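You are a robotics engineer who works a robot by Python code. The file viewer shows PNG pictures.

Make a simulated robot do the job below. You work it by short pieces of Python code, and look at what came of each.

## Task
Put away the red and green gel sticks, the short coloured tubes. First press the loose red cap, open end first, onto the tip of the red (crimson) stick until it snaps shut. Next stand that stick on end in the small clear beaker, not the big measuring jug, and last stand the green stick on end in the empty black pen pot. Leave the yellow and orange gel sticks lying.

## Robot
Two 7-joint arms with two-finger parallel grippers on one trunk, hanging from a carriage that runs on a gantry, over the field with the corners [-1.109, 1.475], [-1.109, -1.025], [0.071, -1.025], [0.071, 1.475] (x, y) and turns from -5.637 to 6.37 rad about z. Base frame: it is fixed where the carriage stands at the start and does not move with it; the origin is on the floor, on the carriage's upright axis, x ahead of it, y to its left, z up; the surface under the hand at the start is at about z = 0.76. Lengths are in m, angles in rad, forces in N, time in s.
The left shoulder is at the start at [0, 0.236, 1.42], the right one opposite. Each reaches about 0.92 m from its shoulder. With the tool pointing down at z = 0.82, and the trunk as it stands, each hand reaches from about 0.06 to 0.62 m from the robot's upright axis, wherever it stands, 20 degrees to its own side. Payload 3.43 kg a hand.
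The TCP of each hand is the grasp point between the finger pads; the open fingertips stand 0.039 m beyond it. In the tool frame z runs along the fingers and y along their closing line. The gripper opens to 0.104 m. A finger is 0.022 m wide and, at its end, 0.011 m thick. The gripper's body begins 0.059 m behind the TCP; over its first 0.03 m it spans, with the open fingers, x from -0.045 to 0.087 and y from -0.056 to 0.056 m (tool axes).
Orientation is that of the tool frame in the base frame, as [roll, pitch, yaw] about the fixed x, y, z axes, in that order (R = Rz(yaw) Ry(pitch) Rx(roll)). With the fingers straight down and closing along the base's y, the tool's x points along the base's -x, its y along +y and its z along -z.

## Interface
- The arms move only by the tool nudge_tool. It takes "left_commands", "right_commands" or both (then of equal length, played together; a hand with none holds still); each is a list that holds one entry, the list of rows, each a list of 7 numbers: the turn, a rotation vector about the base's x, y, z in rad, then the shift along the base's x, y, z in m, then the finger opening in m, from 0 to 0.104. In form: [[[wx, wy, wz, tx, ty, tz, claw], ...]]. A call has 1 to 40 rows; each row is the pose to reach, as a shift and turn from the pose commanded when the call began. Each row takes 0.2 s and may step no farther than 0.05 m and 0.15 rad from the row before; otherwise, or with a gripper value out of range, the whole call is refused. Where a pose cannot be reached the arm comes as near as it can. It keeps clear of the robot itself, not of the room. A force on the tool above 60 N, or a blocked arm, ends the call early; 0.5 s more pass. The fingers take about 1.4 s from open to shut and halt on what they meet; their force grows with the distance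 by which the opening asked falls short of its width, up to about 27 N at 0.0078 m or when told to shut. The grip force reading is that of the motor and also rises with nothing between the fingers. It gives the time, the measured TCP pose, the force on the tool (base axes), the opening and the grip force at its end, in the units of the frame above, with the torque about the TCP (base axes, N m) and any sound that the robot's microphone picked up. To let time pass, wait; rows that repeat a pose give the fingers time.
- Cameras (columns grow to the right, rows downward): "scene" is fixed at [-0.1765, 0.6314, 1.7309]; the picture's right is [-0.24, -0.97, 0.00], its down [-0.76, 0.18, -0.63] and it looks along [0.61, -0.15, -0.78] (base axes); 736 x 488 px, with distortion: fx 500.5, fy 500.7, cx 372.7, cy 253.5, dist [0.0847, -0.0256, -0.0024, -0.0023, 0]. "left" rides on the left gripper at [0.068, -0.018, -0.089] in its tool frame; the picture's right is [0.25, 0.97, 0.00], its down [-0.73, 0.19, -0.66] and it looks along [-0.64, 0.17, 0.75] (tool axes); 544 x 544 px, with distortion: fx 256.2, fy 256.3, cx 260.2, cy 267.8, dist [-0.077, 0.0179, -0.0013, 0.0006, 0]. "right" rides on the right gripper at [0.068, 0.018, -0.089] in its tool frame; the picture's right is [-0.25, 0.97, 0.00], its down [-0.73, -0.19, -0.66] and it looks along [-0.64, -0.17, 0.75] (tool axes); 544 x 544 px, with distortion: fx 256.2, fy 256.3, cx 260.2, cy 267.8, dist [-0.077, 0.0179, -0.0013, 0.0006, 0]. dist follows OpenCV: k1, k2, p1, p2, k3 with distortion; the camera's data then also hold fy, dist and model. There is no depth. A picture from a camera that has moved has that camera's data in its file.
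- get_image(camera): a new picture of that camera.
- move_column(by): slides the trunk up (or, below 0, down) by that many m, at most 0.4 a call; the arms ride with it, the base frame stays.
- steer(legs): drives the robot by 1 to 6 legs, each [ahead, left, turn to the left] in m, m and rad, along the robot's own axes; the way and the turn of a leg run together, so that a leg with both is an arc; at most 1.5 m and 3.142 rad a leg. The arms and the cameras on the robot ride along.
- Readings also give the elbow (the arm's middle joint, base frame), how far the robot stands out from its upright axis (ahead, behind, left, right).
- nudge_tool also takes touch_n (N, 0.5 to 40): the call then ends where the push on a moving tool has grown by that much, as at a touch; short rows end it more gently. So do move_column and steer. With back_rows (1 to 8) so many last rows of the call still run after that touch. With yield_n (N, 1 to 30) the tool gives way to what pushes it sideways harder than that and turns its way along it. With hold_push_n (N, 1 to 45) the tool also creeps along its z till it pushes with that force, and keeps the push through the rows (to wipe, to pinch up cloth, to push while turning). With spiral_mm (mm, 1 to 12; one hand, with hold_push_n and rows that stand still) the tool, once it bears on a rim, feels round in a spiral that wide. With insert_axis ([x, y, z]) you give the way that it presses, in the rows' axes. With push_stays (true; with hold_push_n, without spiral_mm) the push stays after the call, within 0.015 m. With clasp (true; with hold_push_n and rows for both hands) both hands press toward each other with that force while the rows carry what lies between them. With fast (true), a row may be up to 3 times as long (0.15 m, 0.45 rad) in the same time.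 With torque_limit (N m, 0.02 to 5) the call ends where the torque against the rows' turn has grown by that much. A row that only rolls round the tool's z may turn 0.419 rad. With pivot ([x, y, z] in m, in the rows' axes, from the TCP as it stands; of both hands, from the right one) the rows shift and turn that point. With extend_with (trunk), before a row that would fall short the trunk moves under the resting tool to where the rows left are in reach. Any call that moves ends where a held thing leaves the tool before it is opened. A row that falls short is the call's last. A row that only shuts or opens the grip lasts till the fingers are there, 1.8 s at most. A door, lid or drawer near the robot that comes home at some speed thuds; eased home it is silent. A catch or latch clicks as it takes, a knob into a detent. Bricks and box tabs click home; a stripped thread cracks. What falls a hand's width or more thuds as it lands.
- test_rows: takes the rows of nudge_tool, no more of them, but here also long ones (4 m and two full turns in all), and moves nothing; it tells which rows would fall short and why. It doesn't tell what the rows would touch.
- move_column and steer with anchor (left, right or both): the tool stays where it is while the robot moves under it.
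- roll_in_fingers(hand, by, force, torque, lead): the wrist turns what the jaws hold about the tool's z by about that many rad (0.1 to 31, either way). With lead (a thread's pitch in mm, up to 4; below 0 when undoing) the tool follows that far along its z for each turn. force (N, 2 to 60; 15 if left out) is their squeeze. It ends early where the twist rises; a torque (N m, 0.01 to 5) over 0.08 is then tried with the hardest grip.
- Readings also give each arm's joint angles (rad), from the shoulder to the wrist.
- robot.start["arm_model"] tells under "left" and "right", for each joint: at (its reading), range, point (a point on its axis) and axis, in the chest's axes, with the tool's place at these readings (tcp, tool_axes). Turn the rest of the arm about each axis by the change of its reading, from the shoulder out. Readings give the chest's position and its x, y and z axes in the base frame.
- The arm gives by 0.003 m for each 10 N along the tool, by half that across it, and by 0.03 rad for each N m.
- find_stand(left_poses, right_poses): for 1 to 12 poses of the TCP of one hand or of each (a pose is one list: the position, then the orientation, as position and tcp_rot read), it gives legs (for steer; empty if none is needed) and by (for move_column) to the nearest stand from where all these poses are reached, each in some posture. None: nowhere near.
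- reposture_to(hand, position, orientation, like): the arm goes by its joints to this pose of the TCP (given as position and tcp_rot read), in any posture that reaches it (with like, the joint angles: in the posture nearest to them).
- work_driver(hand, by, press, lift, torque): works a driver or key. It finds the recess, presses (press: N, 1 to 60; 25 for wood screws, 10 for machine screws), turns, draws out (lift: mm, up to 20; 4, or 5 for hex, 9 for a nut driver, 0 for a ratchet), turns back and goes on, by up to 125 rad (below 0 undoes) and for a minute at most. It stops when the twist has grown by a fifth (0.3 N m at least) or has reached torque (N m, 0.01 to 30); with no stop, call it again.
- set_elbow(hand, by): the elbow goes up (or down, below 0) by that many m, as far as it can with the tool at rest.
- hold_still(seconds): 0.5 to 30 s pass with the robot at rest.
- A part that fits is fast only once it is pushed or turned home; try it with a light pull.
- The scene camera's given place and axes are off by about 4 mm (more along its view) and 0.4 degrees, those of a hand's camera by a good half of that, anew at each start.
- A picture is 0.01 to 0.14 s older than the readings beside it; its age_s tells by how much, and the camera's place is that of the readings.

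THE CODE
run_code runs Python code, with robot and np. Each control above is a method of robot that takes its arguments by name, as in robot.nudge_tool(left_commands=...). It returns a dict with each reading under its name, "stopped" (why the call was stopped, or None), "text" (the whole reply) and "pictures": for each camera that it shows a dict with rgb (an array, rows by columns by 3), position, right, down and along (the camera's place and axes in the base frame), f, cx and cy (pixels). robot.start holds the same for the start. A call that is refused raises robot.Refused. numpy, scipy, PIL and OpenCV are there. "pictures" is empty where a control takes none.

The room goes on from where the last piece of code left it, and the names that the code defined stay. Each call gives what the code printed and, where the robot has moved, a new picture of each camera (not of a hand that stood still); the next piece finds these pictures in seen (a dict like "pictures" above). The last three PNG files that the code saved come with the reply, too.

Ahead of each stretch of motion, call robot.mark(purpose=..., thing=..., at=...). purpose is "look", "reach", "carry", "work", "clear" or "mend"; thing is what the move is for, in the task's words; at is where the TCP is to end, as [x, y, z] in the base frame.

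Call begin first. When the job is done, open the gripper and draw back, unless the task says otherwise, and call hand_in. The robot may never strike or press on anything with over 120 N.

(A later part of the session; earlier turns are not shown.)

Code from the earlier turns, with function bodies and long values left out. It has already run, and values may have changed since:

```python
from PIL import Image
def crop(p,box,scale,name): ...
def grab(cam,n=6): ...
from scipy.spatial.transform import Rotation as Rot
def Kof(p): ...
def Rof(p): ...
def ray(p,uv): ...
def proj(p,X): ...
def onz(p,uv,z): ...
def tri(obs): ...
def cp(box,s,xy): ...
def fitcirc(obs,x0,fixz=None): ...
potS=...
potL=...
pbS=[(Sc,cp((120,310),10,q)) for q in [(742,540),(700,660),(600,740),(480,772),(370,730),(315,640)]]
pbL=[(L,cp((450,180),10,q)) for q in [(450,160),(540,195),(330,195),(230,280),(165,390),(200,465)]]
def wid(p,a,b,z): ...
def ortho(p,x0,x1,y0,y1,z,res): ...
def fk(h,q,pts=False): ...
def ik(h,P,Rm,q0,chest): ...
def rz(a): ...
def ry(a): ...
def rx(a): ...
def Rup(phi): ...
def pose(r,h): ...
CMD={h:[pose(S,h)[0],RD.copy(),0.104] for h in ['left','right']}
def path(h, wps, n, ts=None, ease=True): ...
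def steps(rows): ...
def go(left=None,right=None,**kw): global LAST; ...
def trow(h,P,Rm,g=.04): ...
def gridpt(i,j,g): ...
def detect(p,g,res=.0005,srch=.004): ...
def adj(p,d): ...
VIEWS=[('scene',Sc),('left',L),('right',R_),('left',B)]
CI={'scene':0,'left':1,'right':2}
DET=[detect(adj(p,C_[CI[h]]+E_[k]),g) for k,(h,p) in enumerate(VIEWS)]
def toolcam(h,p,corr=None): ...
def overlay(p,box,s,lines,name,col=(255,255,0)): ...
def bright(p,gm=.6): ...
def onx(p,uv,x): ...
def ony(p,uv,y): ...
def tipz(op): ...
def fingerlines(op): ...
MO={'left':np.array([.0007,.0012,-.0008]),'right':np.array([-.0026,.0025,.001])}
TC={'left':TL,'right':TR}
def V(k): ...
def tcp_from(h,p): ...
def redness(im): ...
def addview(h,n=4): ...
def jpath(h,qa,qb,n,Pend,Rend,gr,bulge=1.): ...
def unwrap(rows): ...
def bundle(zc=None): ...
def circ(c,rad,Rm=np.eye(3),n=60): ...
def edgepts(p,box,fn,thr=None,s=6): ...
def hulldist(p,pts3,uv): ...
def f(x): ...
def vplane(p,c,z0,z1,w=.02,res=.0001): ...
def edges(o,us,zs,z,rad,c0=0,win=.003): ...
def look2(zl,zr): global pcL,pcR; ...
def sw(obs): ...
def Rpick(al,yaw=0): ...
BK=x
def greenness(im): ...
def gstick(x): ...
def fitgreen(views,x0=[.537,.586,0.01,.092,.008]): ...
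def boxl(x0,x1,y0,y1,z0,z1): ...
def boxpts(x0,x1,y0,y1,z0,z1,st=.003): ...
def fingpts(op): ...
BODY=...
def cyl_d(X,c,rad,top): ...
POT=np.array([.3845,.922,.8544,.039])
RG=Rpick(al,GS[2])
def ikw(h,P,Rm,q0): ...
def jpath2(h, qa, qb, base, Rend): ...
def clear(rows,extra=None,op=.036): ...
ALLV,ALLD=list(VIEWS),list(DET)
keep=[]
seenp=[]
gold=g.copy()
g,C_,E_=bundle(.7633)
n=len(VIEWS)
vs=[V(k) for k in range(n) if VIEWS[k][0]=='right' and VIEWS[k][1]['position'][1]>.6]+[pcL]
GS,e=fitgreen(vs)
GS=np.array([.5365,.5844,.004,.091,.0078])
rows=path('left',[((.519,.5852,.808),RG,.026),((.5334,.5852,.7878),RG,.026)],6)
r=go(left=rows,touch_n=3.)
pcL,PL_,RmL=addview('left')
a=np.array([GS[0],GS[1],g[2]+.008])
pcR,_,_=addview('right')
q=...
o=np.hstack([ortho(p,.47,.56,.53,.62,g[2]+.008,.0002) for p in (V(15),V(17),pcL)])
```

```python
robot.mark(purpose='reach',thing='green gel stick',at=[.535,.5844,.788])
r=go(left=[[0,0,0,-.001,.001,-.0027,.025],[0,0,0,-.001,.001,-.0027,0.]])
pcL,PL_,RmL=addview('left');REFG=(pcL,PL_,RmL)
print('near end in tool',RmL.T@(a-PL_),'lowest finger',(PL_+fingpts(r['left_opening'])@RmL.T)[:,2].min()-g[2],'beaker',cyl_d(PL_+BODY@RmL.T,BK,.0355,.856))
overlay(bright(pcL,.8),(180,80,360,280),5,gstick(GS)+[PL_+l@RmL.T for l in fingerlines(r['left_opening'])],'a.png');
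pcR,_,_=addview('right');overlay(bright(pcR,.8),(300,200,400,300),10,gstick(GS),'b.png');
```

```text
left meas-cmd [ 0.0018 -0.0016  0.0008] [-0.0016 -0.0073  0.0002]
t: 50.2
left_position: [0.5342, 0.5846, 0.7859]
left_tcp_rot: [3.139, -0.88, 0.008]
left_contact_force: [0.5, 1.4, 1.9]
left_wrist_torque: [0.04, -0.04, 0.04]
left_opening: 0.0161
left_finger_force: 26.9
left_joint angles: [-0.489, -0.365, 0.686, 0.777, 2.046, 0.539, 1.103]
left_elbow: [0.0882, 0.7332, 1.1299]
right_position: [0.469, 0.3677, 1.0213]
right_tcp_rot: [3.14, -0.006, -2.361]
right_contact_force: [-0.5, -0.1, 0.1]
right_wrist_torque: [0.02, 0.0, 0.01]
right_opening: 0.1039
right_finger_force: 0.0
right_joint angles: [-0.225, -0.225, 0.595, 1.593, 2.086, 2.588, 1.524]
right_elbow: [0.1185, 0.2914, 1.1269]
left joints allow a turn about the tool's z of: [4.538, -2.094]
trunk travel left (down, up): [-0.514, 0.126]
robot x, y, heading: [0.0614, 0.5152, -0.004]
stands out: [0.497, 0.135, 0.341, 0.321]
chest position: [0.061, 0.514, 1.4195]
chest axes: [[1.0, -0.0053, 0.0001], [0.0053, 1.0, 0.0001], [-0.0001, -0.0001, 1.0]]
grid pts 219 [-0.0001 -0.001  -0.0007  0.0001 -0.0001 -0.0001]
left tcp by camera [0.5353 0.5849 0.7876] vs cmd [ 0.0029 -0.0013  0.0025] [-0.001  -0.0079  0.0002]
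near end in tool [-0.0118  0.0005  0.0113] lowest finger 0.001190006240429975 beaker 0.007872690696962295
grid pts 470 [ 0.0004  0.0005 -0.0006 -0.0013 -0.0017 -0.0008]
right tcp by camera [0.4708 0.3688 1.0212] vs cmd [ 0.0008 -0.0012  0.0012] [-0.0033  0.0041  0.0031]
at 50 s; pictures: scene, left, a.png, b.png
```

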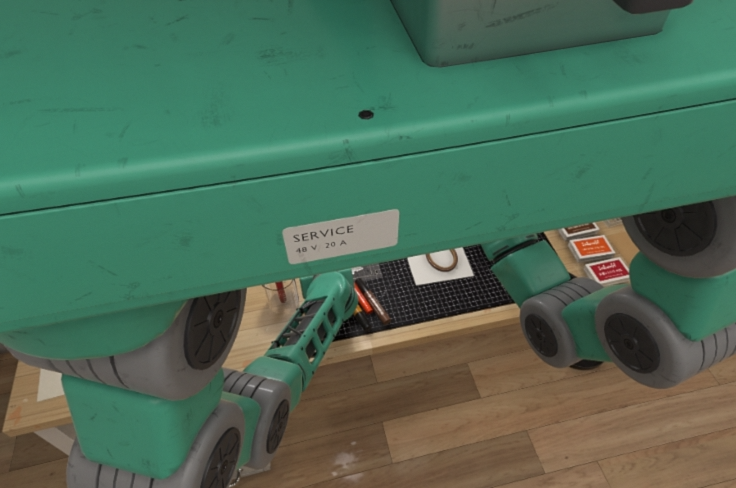

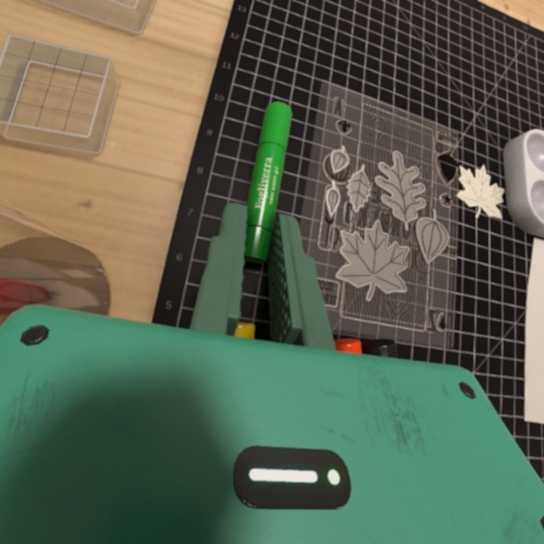

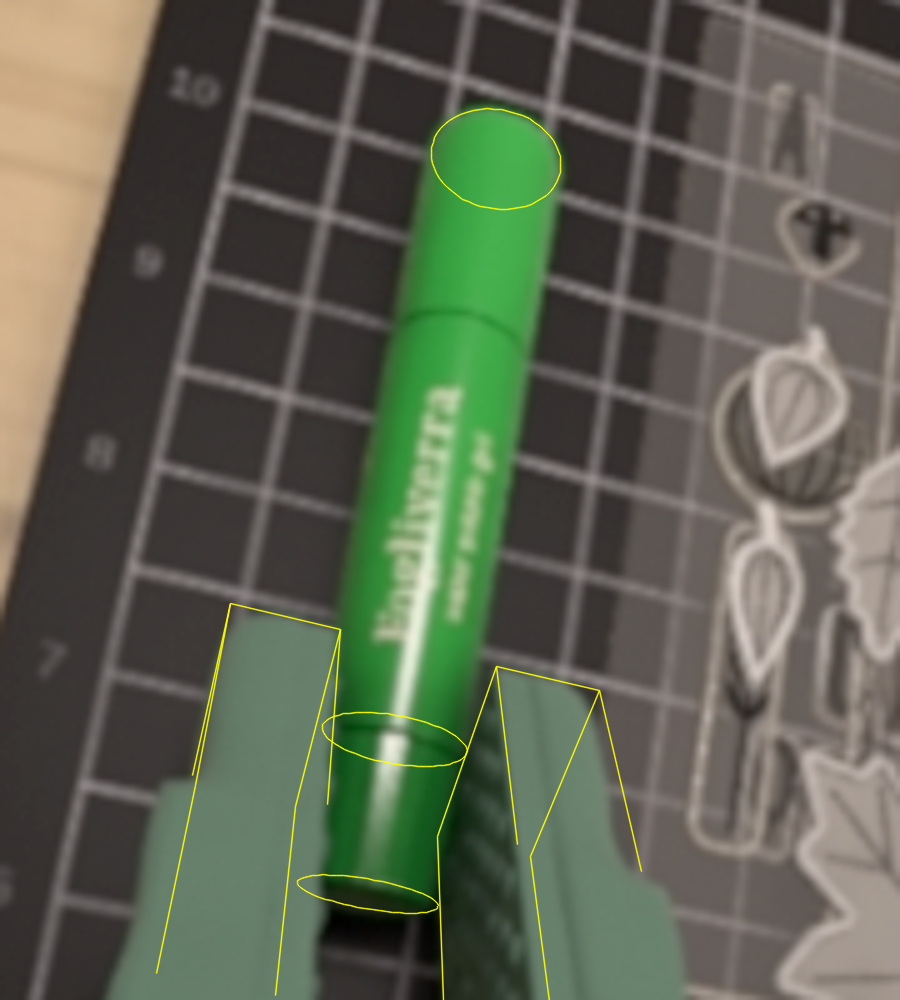

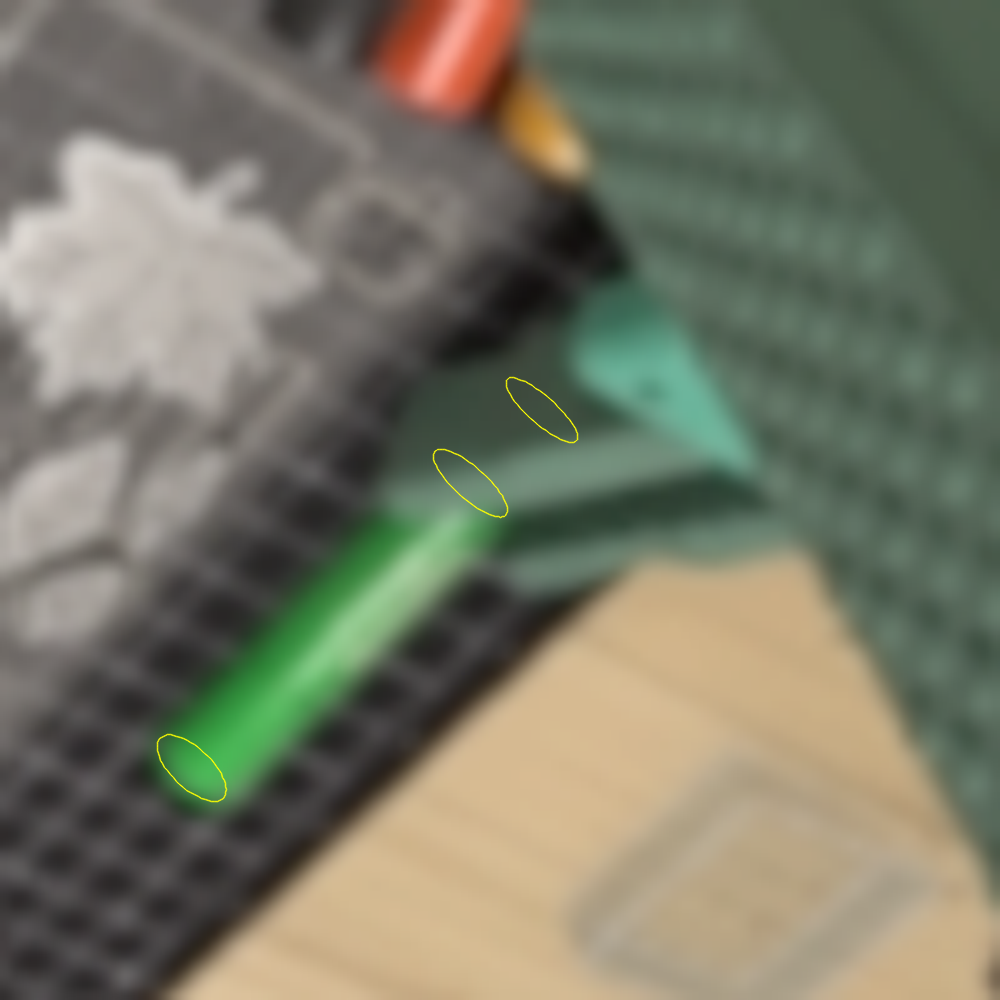

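```python
T0=RmL.T@(a-PL_);T0[1]=0;dT=RmL.T@np.array([1.,0,0]);dT[1]=0;dT/=np.linalg.norm(dT);LEN=.0915;print(T0,dT)
Rst=np.c_[np.cross([0,1,0],dT),[0,1,0],dT]
STK=np.vstack([circ(T0+dT*s,.008,Rst,16) for s in np.linspace(0,LEN,20)])
RP=rz(np.radians(-60))@ry(np.pi/2)@Rpick(np.arctan2(dT[2],dT[0]));print('axis',RP@dT)
dd=RP[:,2].copy();dd[2]=0;dd/=np.linalg.norm(dd)
def potclr(P,Rm,op,pot):
    X=P+np.vstack([fingpts(op),STK])@Rm.T;X=X[X[:,2]<pot[2]+.002];return np.linalg.norm(X[:,:2]-pot[:2],axis=1).max()
for off in [.008,.011,.014,.017]:
    Pp=np.r_[POT[:2],.764]+off*dd-RP@(T0+dT*LEN);print(off,Pp,potclr(Pp,RP,.016,POT),potclr(Pp,RP,.024,POT))
PP=np.r_[POT[:2],.764]+.014*dd-RP@(T0+dT*LEN)
rv=Rot.from_matrix(RP@RG.T).as_rotvec();Ru=lambda u:Rot.from_rotvec(rv*u).as_matrix()@RG
rows=path('left',[((.529,.579,.85),Ru(.03),0.),((.505,.64,.955),Ru(.33),0.),((.43,.82,.99),Ru(.78),0.),(PP+[0,0,.112],RP,0.)],22,ts=[.17,.42,.75,1])
cl=clear(rows,STK,.016);print(np.c_[rows[:,3:6]+CMD['left'][0],cl],steps(rows))
t=robot.test_rows(left_commands=[rows.tolist()+[trow('left',PP-[0,0,.008],RP,0.)]])['text'];print(t)
assert t.startswith('every') and cl[:,0].min()>.005 and cl[:,1].min()>.012 and steps(rows)[0]<.05 and steps(rows)[1]<.15
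robot.mark(purpose='carry',thing='green gel stick, on end into the black pen pot',at=PP.tolist())
r=go(left=rows)
pcL,PL_,RmL=addview('left')
sl=lambda P,Rm:[P+circ(T0+dT*s,.0079,Rst)@Rm.T for s in (0,.0645,LEN)]
a1=overlay(bright(pcL,.8),(180,50,380,280),3.6,sl(PL_,RmL)+[circ(POT[:3],POT[3])],None);b1=overlay(bright(REFG[0],.8),(180,50,380,280),3.6,sl(*REFG[1:]),None)
Image.fromarray(np.hstack([a1,b1])).save('a.png')
```

```text
[-0.0118  0.      0.0113] [0.6367 0.     0.7711]
axis [ 0. -0. -1.]
0.008 [0.3878 0.914  0.8567] 0.03236467916275729 0.03527765008774699
0.011 [0.3863 0.9166 0.8567] 0.03028014741545564 0.033373543424906754
0.014 [0.3848 0.9192 0.8567] 0.028360222102360777 0.03163975672717406
0.017 [0.3833 0.9218 0.8567] 0.03043597629295641 0.03375342643010569
[[0.5323 0.5838 0.7931 0.0086 0.2364 0.7681]
 [0.532  0.5815 0.8038 0.0108 0.2387 0.7784]
 [0.5314 0.5799 0.8168 0.013  0.2406 0.7908]
 [0.5304 0.5791 0.8323 0.0168 0.2428 0.8051]
 [0.529  0.579  0.8499 0.0255 0.2461 0.8211]
 [0.5266 0.5825 0.8716 0.0457 0.2495 0.839 ]
 [0.5225 0.5927 0.8976 0.0471 0.2545 0.8575]
 [0.5168 0.6084 0.9239 0.0521 0.254  0.8742]
 [0.5099 0.6274 0.9459 0.062  0.2552 0.8861]
 [0.5019 0.6476 0.9586 0.0566 0.2508 0.8904]
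 [0.4908 0.6751 0.9682 0.0411 0.226  0.8921]
 [0.4769 0.7089 0.9765 0.0374 0.1971 0.8934]
 [0.4619 0.745  0.9831 0.0415 0.1691 0.8945]
 [0.4473 0.7798 0.9876 0.065  0.1316 0.8954]
 [0.4344 0.81   0.9898 0.0963 0.0948 0.8955]
 [0.4238 0.8341 0.9897 0.1245 0.0659 0.8944]
 [0.4144 0.8551 0.9878 0.1505 0.0439 0.8924]
 [0.4062 0.8734 0.9846 0.1573 0.0335 0.8895]
 [0.399  0.889  0.9806 0.1553 0.0301 0.8861]
 [0.3931 0.9018 0.9763 0.1548 0.0265 0.8825]
 [0.3883 0.9118 0.9722 0.1552 0.023  0.879 ]
 [0.3848 0.9192 0.9687 0.156  0.02   0.876 ]] (np.float64(0.039697307630152764), np.float64(0.1568965851484065))
every row is in reach
Traceback (most recent call last):
  File "code42", line 16, in <module>
    assert t.startswith('every') and cl[:,0].min()>.005 and cl[:,1].min()>.012 and steps(rows)[0]<.05 and steps(rows)[1]<.15
           ^^^^^^^^^^^^^^^^^^^^^^^^^^^^^^^^^^^^^^^^^^^^^^^^^^^^^^^^^^^^^^^^^^^^^^^^^^^^^^^^^^^^^^^^^^^^^^^^^^^^^^^^^^^^^^^^^
AssertionError
at 50 s; pictures: scene
```

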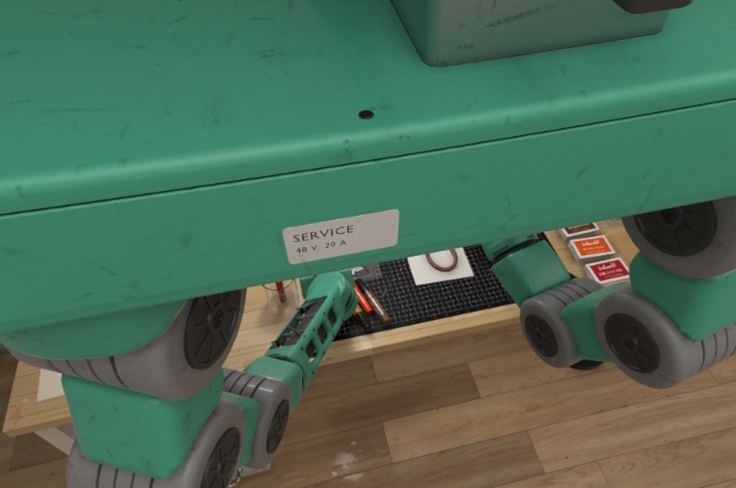

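```python
rows=path('left',[((.529,.579,.85),Ru(.03),0.),((.505,.64,.955),Ru(.33),0.),((.43,.82,.988),Ru(.78),0.),(PP+[0,0,.112],RP,0.)],24,ts=[.17,.42,.75,1])
cl=clear(rows,STK,.016);print(cl.min(0),steps(rows))
t=robot.test_rows(left_commands=[rows.tolist()+[trow('left',PP-[0,0,.008],RP,0.)]])['text'];print(t)
assert t.startswith('every') and cl[:,0].min()>.005 and cl[:,1].min()>.012 and steps(rows)[0]<.05 and steps(rows)[1]<.15
robot.mark(purpose='carry',thing='green gel stick, on end into the black pen pot',at=PP.tolist())
r=go(left=rows)
pcL,PL_,RmL=addview('left')
sl=lambda P,Rm:[P+circ(T0+dT*s,.0079,Rst)@Rm.T for s in (0,.0645,LEN)]
a1=overlay(bright(pcL,.8),(180,30,380,280),3.6,sl(PL_,RmL)+[circ(POT[:3],POT[3])],None);b1=overlay(bright(REFG[0],.8),(180,30,380,280),3.6,sl(*REFG[1:]),None)
Image.fromarray(np.hstack([a1,b1])).save('a.png')
```

```text
[0.0084 0.02   0.7674] (np.float64(0.036291840811738044), np.float64(0.14377348785538874))
every row is in reach
left meas-cmd [ 0.0042 -0.0005  0.0003] [ 0.0008 -0.0018  0.0025]
t: 55.4
left_position: [0.389, 0.9187, 0.969]
left_tcp_rot: [-3.139, 0.69, -1.043]
left_contact_force: [0.6, 0.3, -0.5]
left_wrist_torque: [0.0, -0.01, 0.01]
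left_opening: 0.0161
left_finger_force: 27.3
left_joint angles: [0.136, -0.742, 1.44, 0.803, 1.726, 2.197, -1.99]
left_elbow: [0.0849, 0.7519, 1.1982]
right_position: [0.4689, 0.3675, 1.0213]
right_tcp_rot: [3.14, -0.006, -2.361]
right_contact_force: [0.2, 0.3, -0.2]
right_wrist_torque: [0.0, -0.02, 0.03]
right_opening: 0.1039
right_finger_force: 0.1
right_joint angles: [-0.225, -0.232, 0.613, 1.588, 2.075, 2.601, 1.513]
right_elbow: [0.1164, 0.2884, 1.1242]
left joints allow a turn about the tool's z of: [1.047, -5.411]
trunk travel left (down, up): [-0.514, 0.126]
robot x, y, heading: [0.0614, 0.5151, -0.004]
stands out: [0.473, 0.188, 0.436, 0.321]
chest position: [0.062, 0.5146, 1.4184]
chest axes: [[1.0, -0.0053, 0.0], [0.0053, 1.0, 0.0], [0.0, 0.0, 1.0]]
left tcp by camera [0.3887 0.9182 0.97  ] vs cmd [ 0.0039 -0.001   0.0013] [-0.0013 -0.0027  0.0017]
at 55 s; pictures: scene, left, a.png
```

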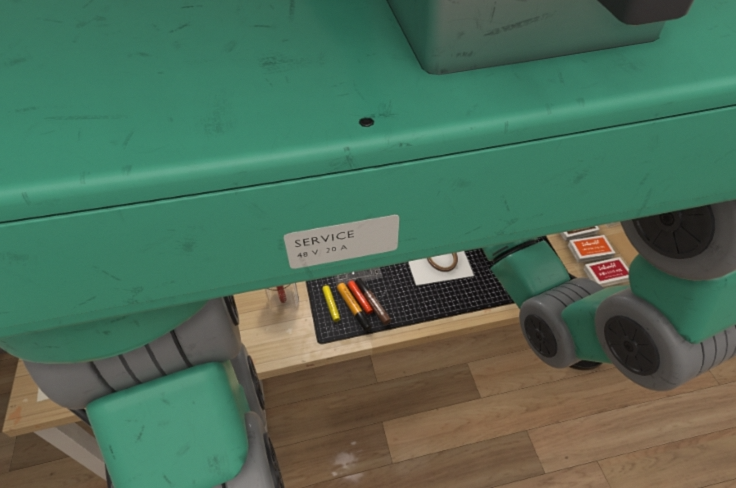

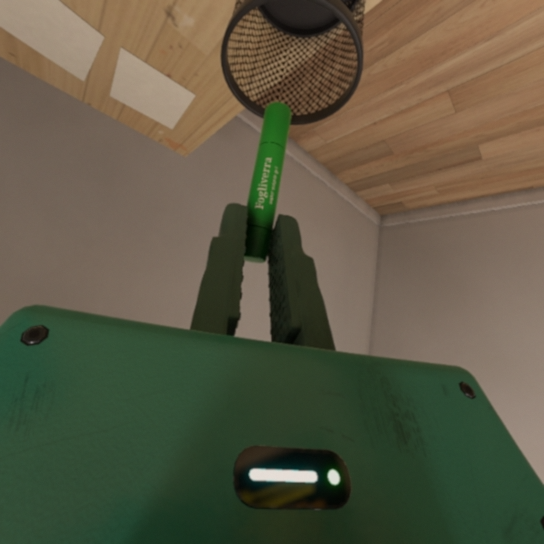

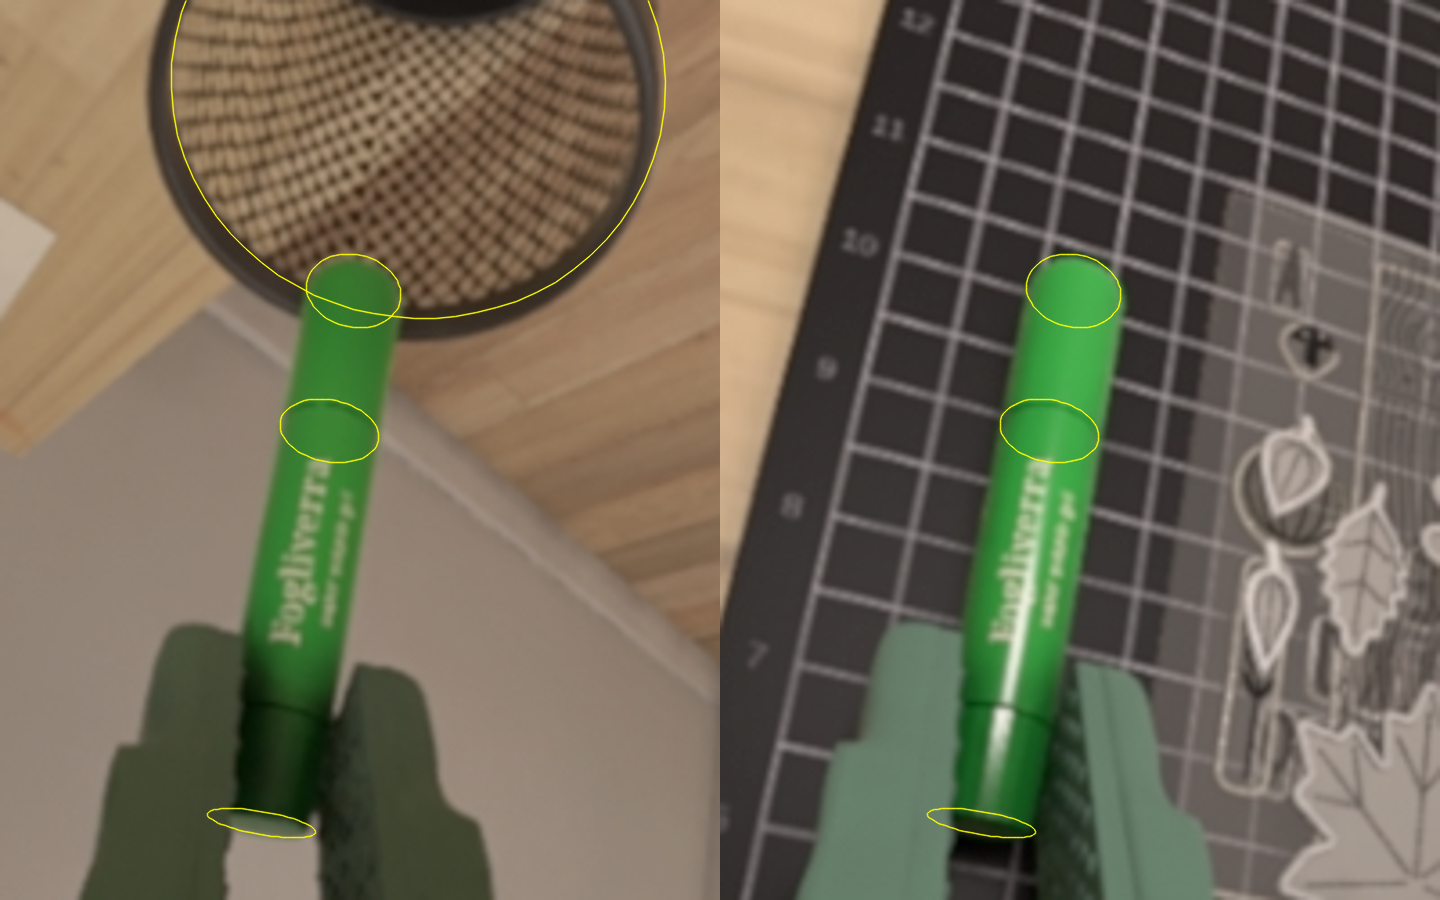

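```python
Sc2=V(0);L2=V(1)
print(fitcirc(sw(potS+potL),[.4,.9,.86,.04]),fitcirc(sw(pbS+pbL),[.4,.9,.76,.04]))
out=[(pcL,cp((180,30),3.6,q)) for q in [(149,90),(160,175),(200,250),(260,303),(440,340),(520,320),(590,275),(640,205),(662,120)]]
for z in [.85,.853,.856,.859,.862]: print(z,fitcirc(out,[.385,.92,z,.04],z))
crop(bright(pcL,.6),(205,0,380,140),7,'a.png')
print('foot',PL_+RmL@(T0+dT*LEN),'axis',RmL@dT)
```

```text
(array([0.3849, 0.9223, 0.8552, 0.0391]), np.float64(0.002098224985080284)) (array([0.3834, 0.9217, 0.7648, 0.0404]), np.float64(0.001451546218066424))
0.85 (array([0.3791, 0.9296, 0.8333, 0.0433]), np.float64(0.0008428441123916955))
0.853 (array([0.3807, 0.9276, 2.166 , 0.0424]), np.float64(0.0008256001295340251))
0.856 (array([ 0.3824,  0.9255, -0.4589,  0.0415]), np.float64(0.0008083828613489538))
0.859 (array([0.3841, 0.9235, 0.8641, 0.0406]), np.float64(0.0007911624738656947))
0.862 (array([0.3857, 0.9215, 0.862 , 0.0397]), np.float64(0.0007739313853094634))
foot [0.3807 0.9322 0.8772] axis [ 0.0027 -0.0013 -1.    ]
at 55 s; pictures: a.png
```

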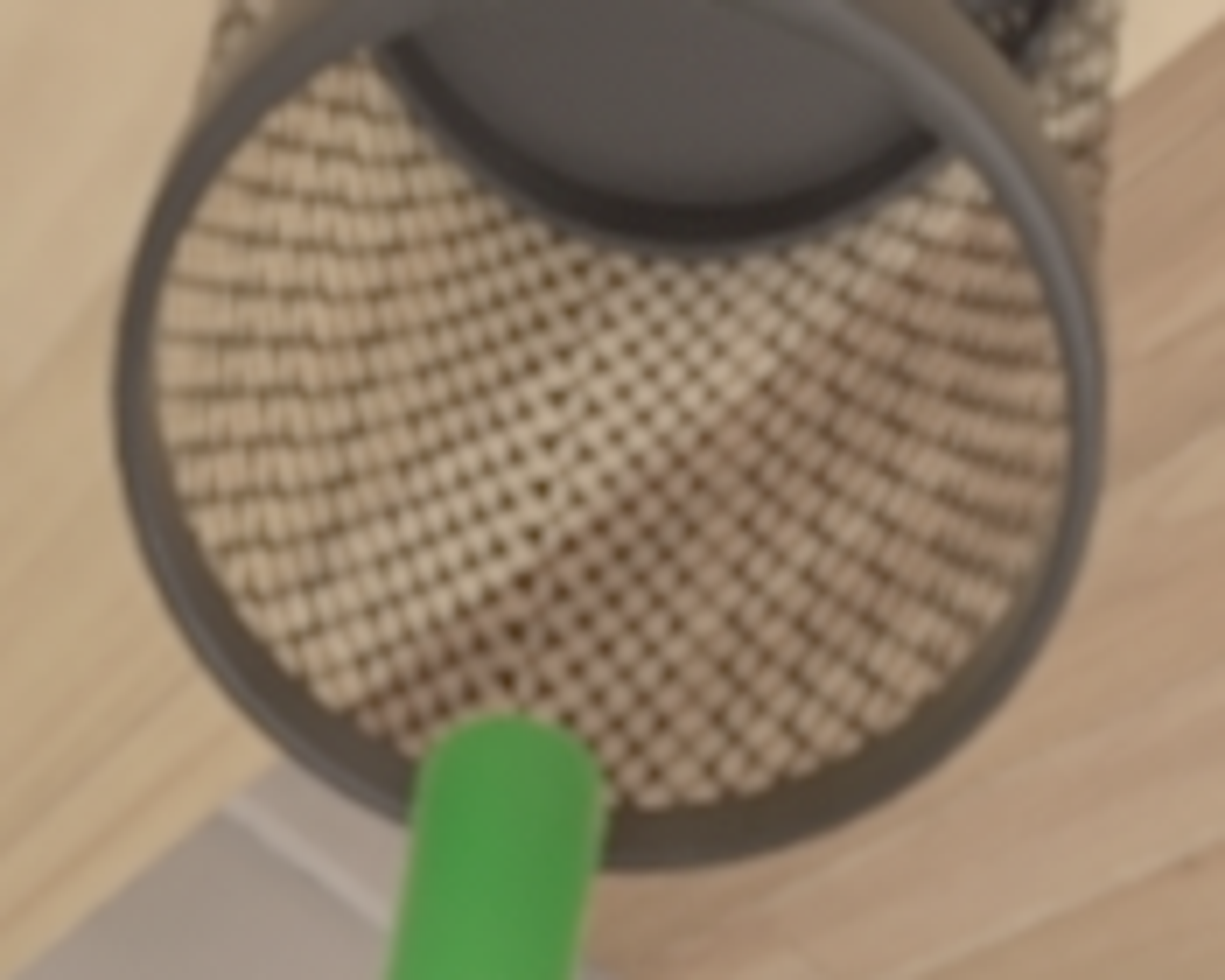

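```python
POT=np.array([.3843,.9232,.8585,.039]);VP=[pcL]
for off in [.013,.0145,.016,.0175]:
    Pp=np.r_[POT[:2],.763]+off*dd-RP@(T0+dT*LEN);print(off,Pp,potclr(Pp,RP,.016,POT),potclr(Pp,RP,.025,POT))
FOOT=np.r_[POT[:2],0]+.0155*dd
foot=PL_+RmL@(T0+dT*LEN);d=np.r_[FOOT[:2]-foot[:2],0];print(d)
p0=CMD['left'][0].copy()
rows=path('left',[(p0+d+[0,0,-.03],RP,0.),(p0+d+[0,0,-.088],RP,0.)],6)
robot.mark(purpose='carry',thing='green gel stick, on end into the black pen pot',at=(p0+d+[0,0,-.113]).tolist())
r=go(left=rows)
pcL,PL_,RmL=addview('left');foot=PL_+RmL@(T0+dT*LEN);print('foot',foot,FOOT,'axis',RmL@dT)
overlay(bright(pcL,.7),(120,30,420,290),4,sl(PL_,RmL)+[circ(POT[:3],.0405),circ(POT[:3],.0375)],'a.png');
```

```text
0.013 [0.386  0.9203 0.8557] 0.031526661381373756 0.03466935229706337
0.0145 [0.3852 0.9216 0.8557] 0.03049475230641257 0.033748641201306516
0.016 [0.3845 0.9229 0.8557] 0.02966133054894127 0.03346106367558684
0.0175 [0.3837 0.9242 0.8557] 0.030828164304598643 0.03454493894011231
[-0.0042  0.0044  0.    ]
left meas-cmd [ 0.0017 -0.0002  0.0006] [ 0.0016 -0.0032  0.0023]
t: 57.0
left_position: [0.3823, 0.9234, 0.8813]
left_tcp_rot: [-3.137, 0.69, -1.042]
left_contact_force: [-0.2, -0.4, -0.4]
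left_wrist_torque: [-0.01, -0.02, -0.03]
left_opening: 0.0161
left_finger_force: 27.4
left_joint angles: [0.148, -0.586, 1.194, 0.73, 1.855, 1.984, -1.778]
left_elbow: [0.0973, 0.7543, 1.1678]
right_position: [0.4689, 0.3675, 1.0213]
right_tcp_rot: [3.14, -0.006, -2.361]
right_contact_force: [0.3, -0.4, 0.1]
right_wrist_torque: [0.0, 0.03, 0.01]
right_opening: 0.1039
right_finger_force: 0.0
right_joint angles: [-0.225, -0.232, 0.613, 1.588, 2.075, 2.601, 1.515]
right_elbow: [0.1164, 0.2884, 1.1242]
left joints allow a turn about the tool's z of: [1.396, -4.887]
trunk travel left (down, up): [-0.514, 0.126]
robot x, y, heading: [0.0614, 0.5151, -0.004]
stands out: [0.473, 0.168, 0.44, 0.321]
chest position: [0.062, 0.5146, 1.4184]
chest axes: [[1.0, -0.0053, 0.0], [0.0053, 1.0, 0.0], [0.0, 0.0, 1.0]]
left tcp by camera [0.3823 0.9221 0.8831] vs cmd [ 0.0017 -0.0015  0.0024] [ 0.0012 -0.0013  0.0047]
foot [0.3742 0.9363 0.7904] [0.3765 0.9366 0.    ] axis [ 0.0013  0.0012 -1.    ]
at 57 s; pictures: scene, left, a.png
```

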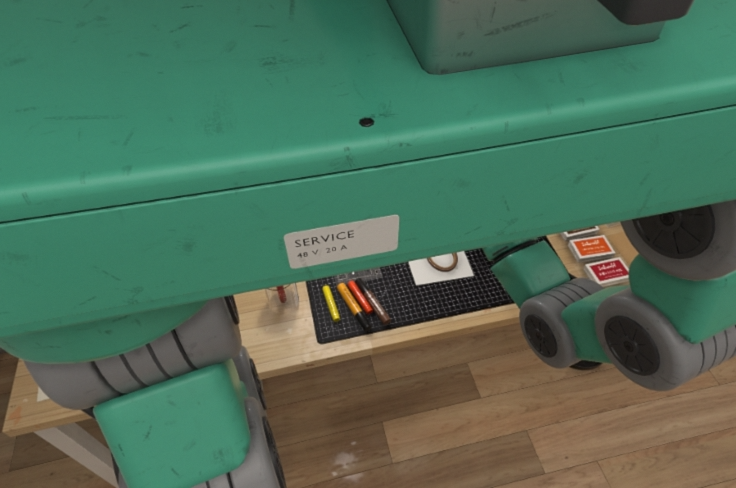

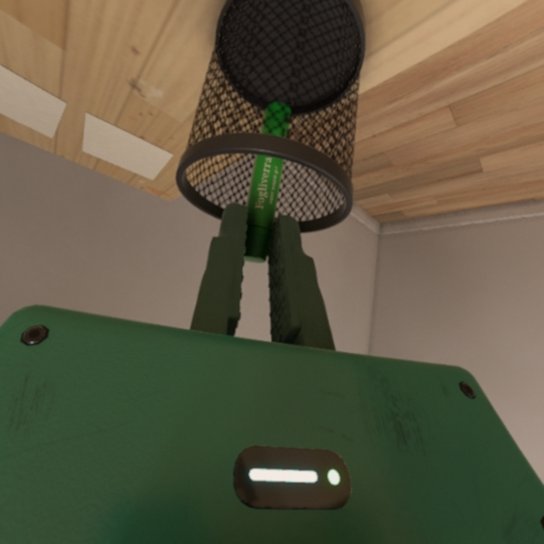

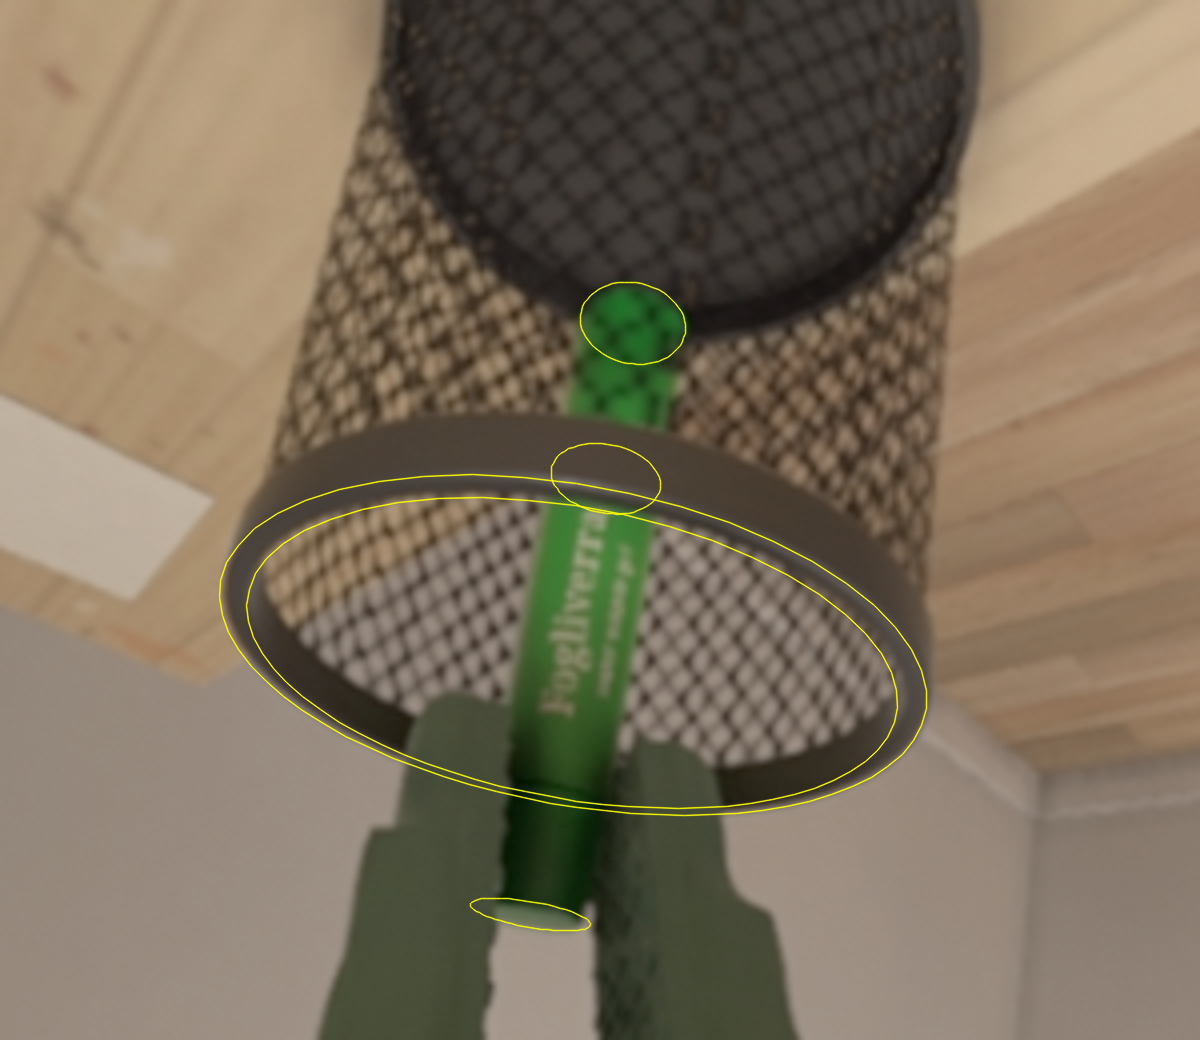

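```python
dz=[.004,.009,.014,.018,.021,.023,.0245,.0255,.0265,.0275,.0285,.0295,.0305,.0315,.0325]
rows=np.array([[0,0,0,.002*min(1,d/.009),.0002,-d,0.] for d in dz])
robot.mark(purpose='carry',thing='green gel stick, on end into the black pen pot',at=[.3845,.9225,.855])
r=go(left=rows,touch_n=2.0)
pcL,PL_,RmL=addview('left');foot=PL_+RmL@(T0+dT*LEN);print('foot',foot,FOOT,'axis',RmL@dT,[potclr(PL_,RmL,o,POT) for o in (.016,.023,.025)])
overlay(bright(pcL,.7),(120,30,420,330),3.6,sl(PL_,RmL)+[circ(POT[:3],.0405),circ(POT[:3],.0375),circ([POT[0],POT[1],.761],.040)],'a.png');
```

```text
left meas-cmd [ 0.0019 -0.0006  0.0072] [-0.0005 -0.0017  0.0032]
t: 59.7
left_position: [0.3845, 0.9232, 0.8554]
left_tcp_rot: [-3.14, 0.689, -1.043]
left_contact_force: [-0.7, -0.2, 0.0]
left_wrist_torque: [0.0, -0.01, 0.0]
left_opening: 0.0161
left_finger_force: 26.4
left_joint angles: [0.148, -0.511, 1.112, 0.684, 1.888, 1.923, -1.717]
left_elbow: [0.1053, 0.7548, 1.1635]
right_position: [0.4689, 0.3675, 1.0213]
right_tcp_rot: [3.14, -0.006, -2.361]
right_contact_force: [-0.6, -1.1, 0.1]
right_wrist_torque: [-0.01, -0.01, 0.02]
right_opening: 0.1039
right_finger_force: 0.0
right_joint angles: [-0.225, -0.232, 0.613, 1.587, 2.075, 2.601, 1.513]
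right_elbow: [0.1164, 0.2884, 1.1242]
left joints allow a turn about the tool's z of: [1.396, -4.887]
trunk travel left (down, up): [-0.511, 0.129]
robot x, y, heading: [0.0614, 0.5151, -0.004]
stands out: [0.473, 0.158, 0.44, 0.321]
chest position: [0.062, 0.5146, 1.4184]
chest axes: [[1.0, -0.0053, 0.0], [0.0053, 1.0, 0.0], [0.0, 0.0, 1.0]]
stopped in row 11 (left hand): the force on the tool changed by as much as was asked; the commanded pose now lies on the row's line, as far along as the tool got
left tcp by camera [0.3859 0.9218 0.8586] vs cmd [ 0.0014 -0.0014  0.0032] [-0.0007 -0.002   0.0024]
foot [0.3779 0.9359 0.7658] [0.3765 0.9366 0.    ] axis [ 0.002  -0.0007 -1.    ] [np.float64(0.029288828272587254), np.float64(0.032193062259698646), np.float64(0.032818825014825116)]
at 60 s; pictures: scene, left, a.png
```

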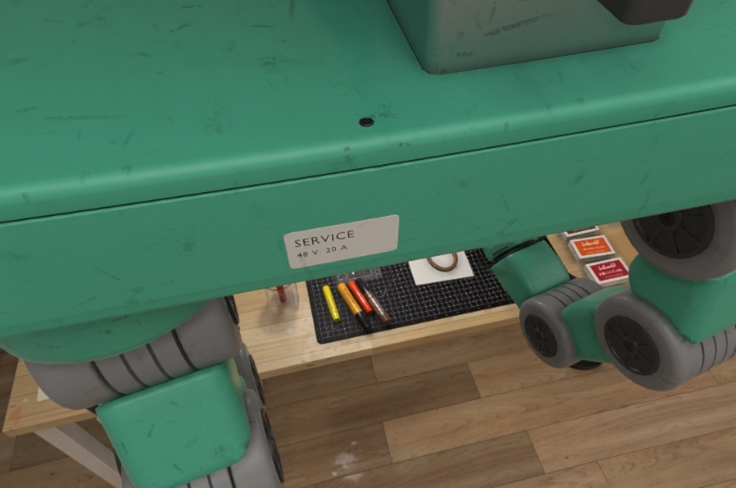

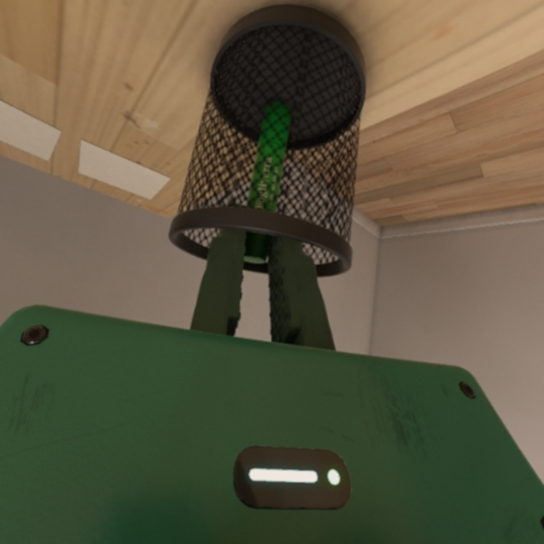

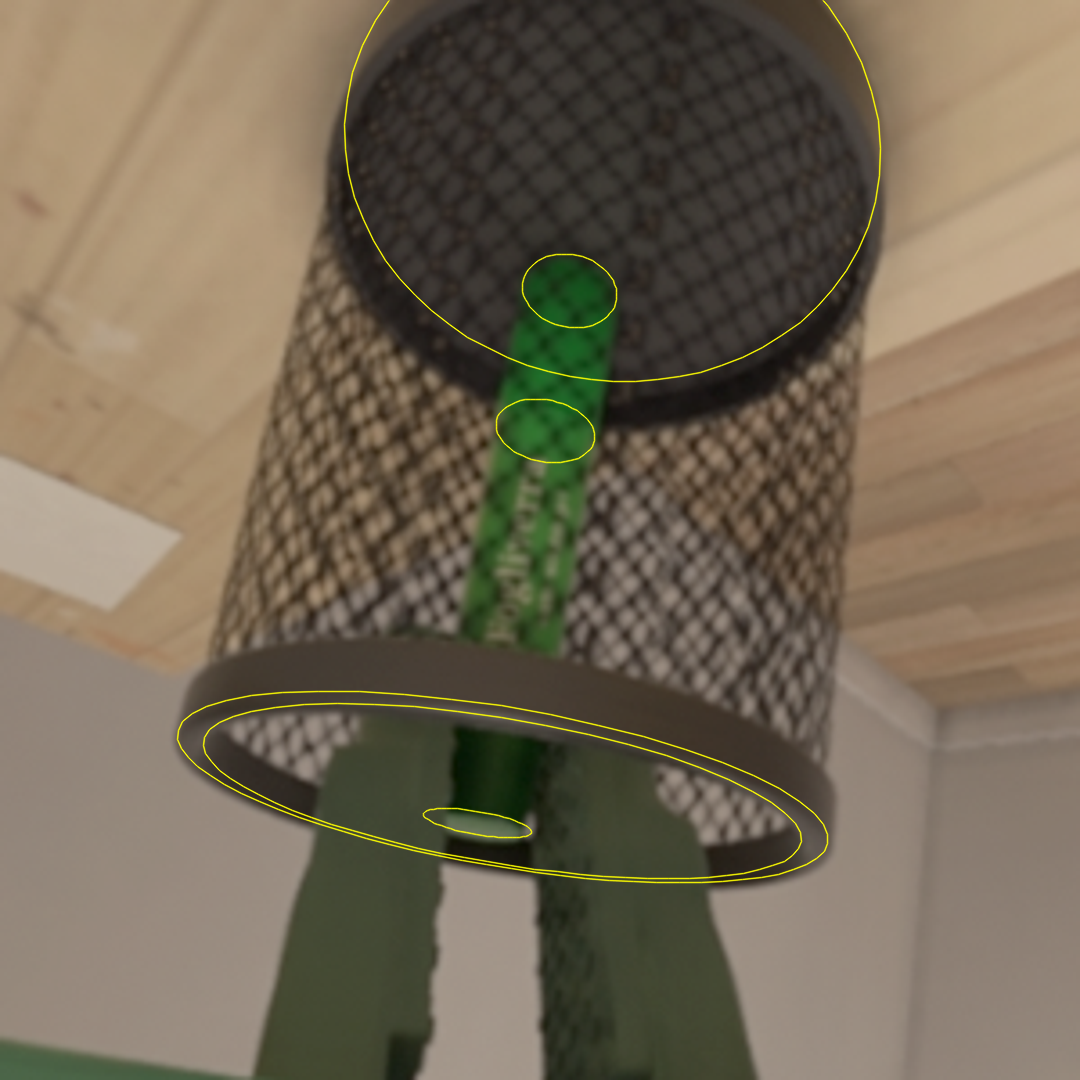

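```python
GL=sl(PL_,RmL)
robot.mark(purpose='clear',thing='green stick standing in the pen pot',at=[.3845,.923,.92])
r=go(left=[[0,0,0,0,0,0,.025]])
pcL,PL_,RmL=addview('left')
overlay(bright(pcL,.7),(120,30,420,330),3.6,sl(PL_,RmL)+[circ(POT[:3],.0405)],'a.png');
```

```text
left meas-cmd [ 0.0002 -0.0006  0.001 ] [-0.0005 -0.0017  0.0032]
t: 60.4
left_position: [0.3847, 0.9226, 0.8564]
left_tcp_rot: [-3.14, 0.689, -1.043]
left_contact_force: [-1.4, 0.1, 0.1]
left_mean force: [-0.1, 0.01, 0.33]
left_wrist_torque: [-0.02, -0.02, 0.01]
left_opening: 0.0248
left_finger_force: 0.0
left_joint angles: [0.15, -0.515, 1.112, 0.688, 1.89, 1.922, -1.717]
left_elbow: [0.1051, 0.7561, 1.1654]
right_position: [0.4689, 0.3675, 1.0213]
right_tcp_rot: [3.14, -0.006, -2.361]
right_contact_force: [-0.1, 0.2, 0.0]
right_mean force: [0.02, -0.03, 0.0]
right_wrist_torque: [0.0, 0.01, -0.02]
right_opening: 0.1039
right_finger_force: 0.0
right_joint angles: [-0.225, -0.232, 0.613, 1.587, 2.075, 2.601, 1.513]
right_elbow: [0.1164, 0.2884, 1.1242]
left joints allow a turn about the tool's z of: [1.396, -4.887]
trunk travel left (down, up): [-0.511, 0.129]
robot x, y, heading: [0.0614, 0.5151, -0.004]
stands out: [0.473, 0.158, 0.444, 0.321]
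chest position: [0.062, 0.5146, 1.4184]
chest axes: [[1.0, -0.0053, 0.0], [0.0053, 1.0, 0.0], [0.0, 0.0, 1.0]]
left tcp by camera [0.3847 0.9219 0.8576] vs cmd [ 0.0002 -0.0013  0.0022] [-0.0023 -0.0038  0.0023]
at 60 s; pictures: scene, left, a.png
```

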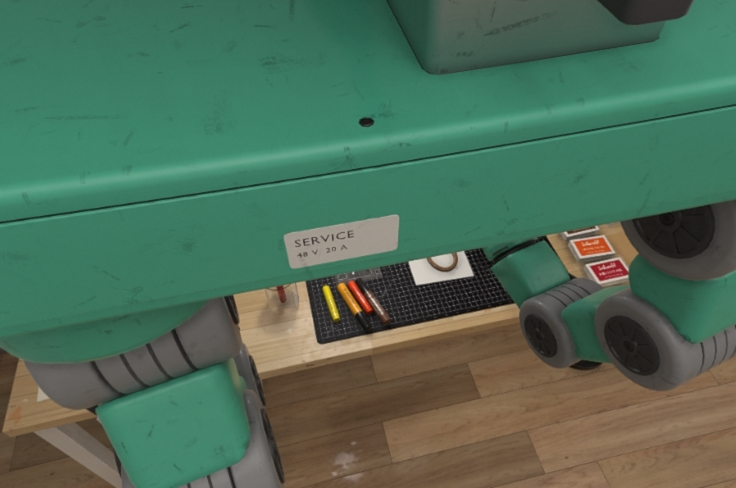

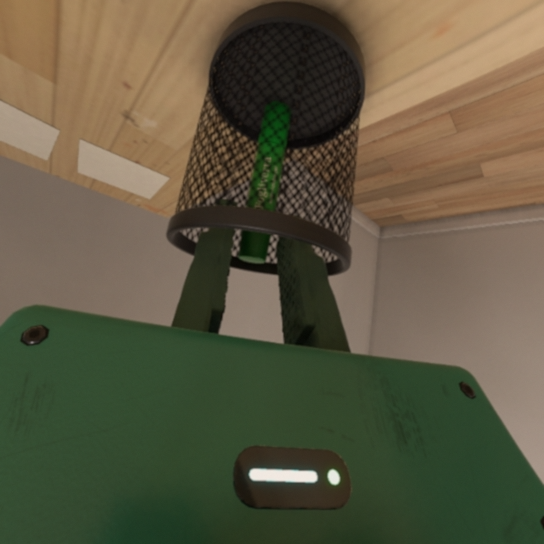

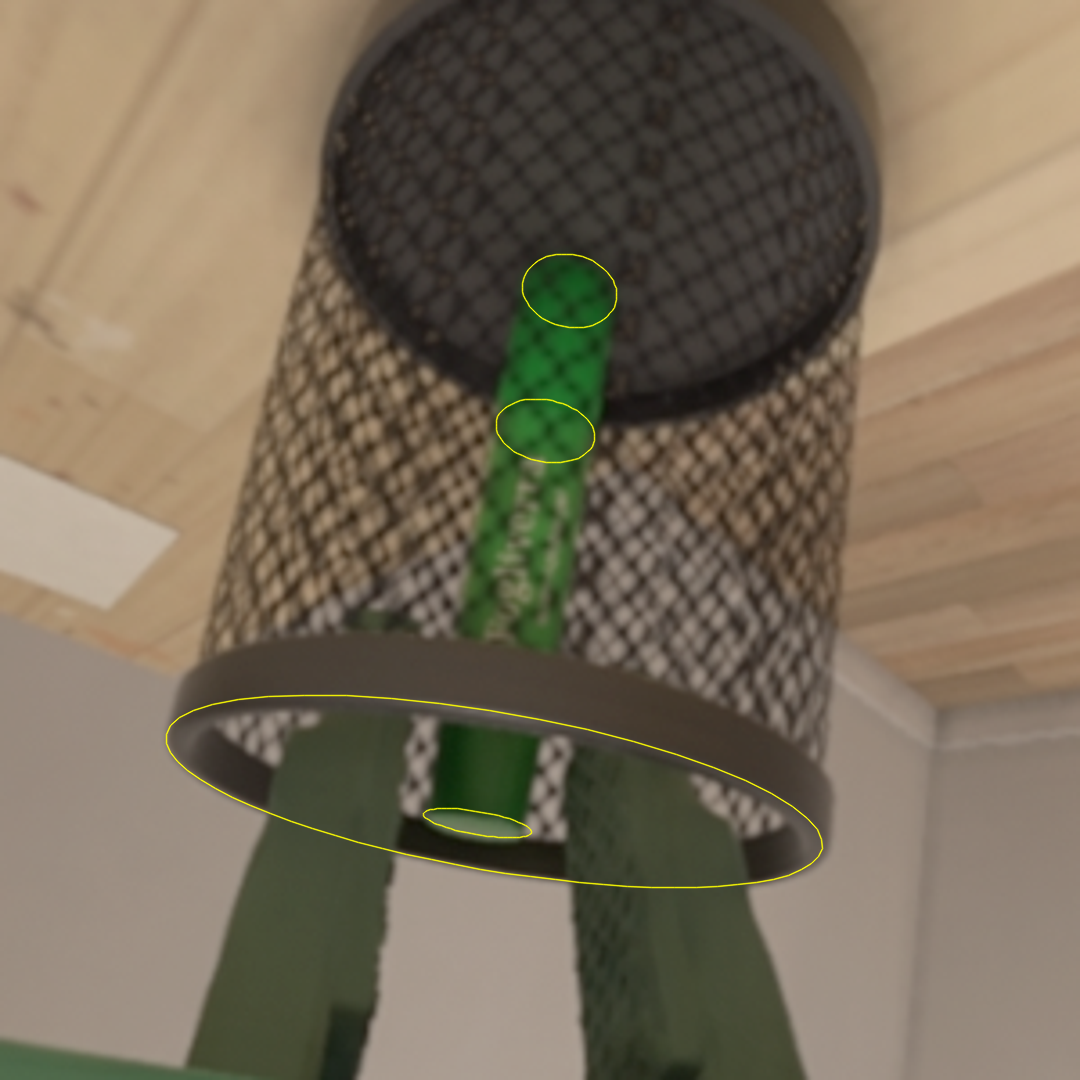

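```python
GL=sl(PL_,RmL)
p0=CMD['left'][0].copy();pe=p0+np.array([0,0,.15])-.07*dd
rows=path('left',[(p0+[0,0,.045],RP,.025),(pe,RP,.104)],9,ts=[.45,1]);print(rows[:,3:])
t=robot.test_rows(left_commands=[rows.tolist()])['text'];print(t);assert t.startswith('every')
robot.mark(purpose='clear',thing='green stick standing in the pen pot',at=pe.tolist())
r=go(left=rows)
pcL,PL_,RmL=addview('left')
overlay(bright(pcL,.7),(200,0,360,160),6,GL+[circ(POT[:3],.0405)],'a.png')
Se=adj(grab('scene',4),C_[0]+E_[0])
STn=[circ([.4956,.6848,.764],.0075),circ([.4956,.6848,.855],.008)]
a1=overlay(Se,(250,245,410,345),7,STn,None);b1=overlay(V(0),(250,245,410,345),7,[],None);Image.fromarray(np.vstack([a1,b1])).save('b.png')
Re=grab('right',3);crop(Re,(0,0,544,350),2.4,'c.png')
```

```text
[[ 0.      0.      0.0043  0.025 ]
 [ 0.      0.      0.0126  0.025 ]
 [ 0.      0.      0.0254  0.025 ]
 [ 0.      0.      0.0422  0.025 ]
 [ 0.0023 -0.004   0.0627  0.0302]
 [ 0.0098 -0.0169  0.0872  0.047 ]
 [ 0.0195 -0.0338  0.1124  0.069 ]
 [ 0.0287 -0.0496  0.1346  0.0897]
 [ 0.035  -0.0606  0.15    0.104 ]]
every row is in reach
left meas-cmd [-0.001   0.001   0.0018] [-0.0001 -0.0024  0.0015]
t: 62.7
left_position: [0.4185, 0.8636, 1.0072]
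left_tcp_rot: [-3.139, 0.689, -1.044]
left_contact_force: [0.2, 0.2, -0.3]
left_wrist_torque: [-0.01, 0.01, 0.0]
left_opening: 0.104
left_finger_force: 0.0
left_joint angles: [-0.005, -0.656, 1.496, 0.74, 1.571, 2.456, -2.096]
left_elbow: [0.1114, 0.7495, 1.2079]
right_position: [0.4687, 0.3676, 1.0214]
right_tcp_rot: [3.14, -0.006, -2.361]
right_contact_force: [-0.1, 0.5, 0.2]
right_wrist_torque: [0.03, 0.0, -0.01]
right_opening: 0.1039
right_finger_force: 0.1
right_joint angles: [-0.225, -0.234, 0.621, 1.585, 2.066, 2.611, 1.504]
right_elbow: [0.1175, 0.2912, 1.1201]
left joints allow a turn about the tool's z of: [0.873, -5.585]
trunk travel left (down, up): [-0.511, 0.129]
robot x, y, heading: [0.0614, 0.5151, -0.004]
stands out: [0.49, 0.173, 0.412, 0.321]
chest position: [0.0621, 0.5138, 1.4151]
chest axes: [[1.0, -0.0053, -0.0001], [0.0053, 1.0, 0.0], [0.0001, 0.0, 1.0]]
left tcp by camera [0.4194 0.8618 1.0094] vs cmd [-0.0001 -0.0007  0.004 ] [-0.0005 -0.0017  0.0018]
at 63 s; pictures: scene, left, a.png, b.png, c.png
```

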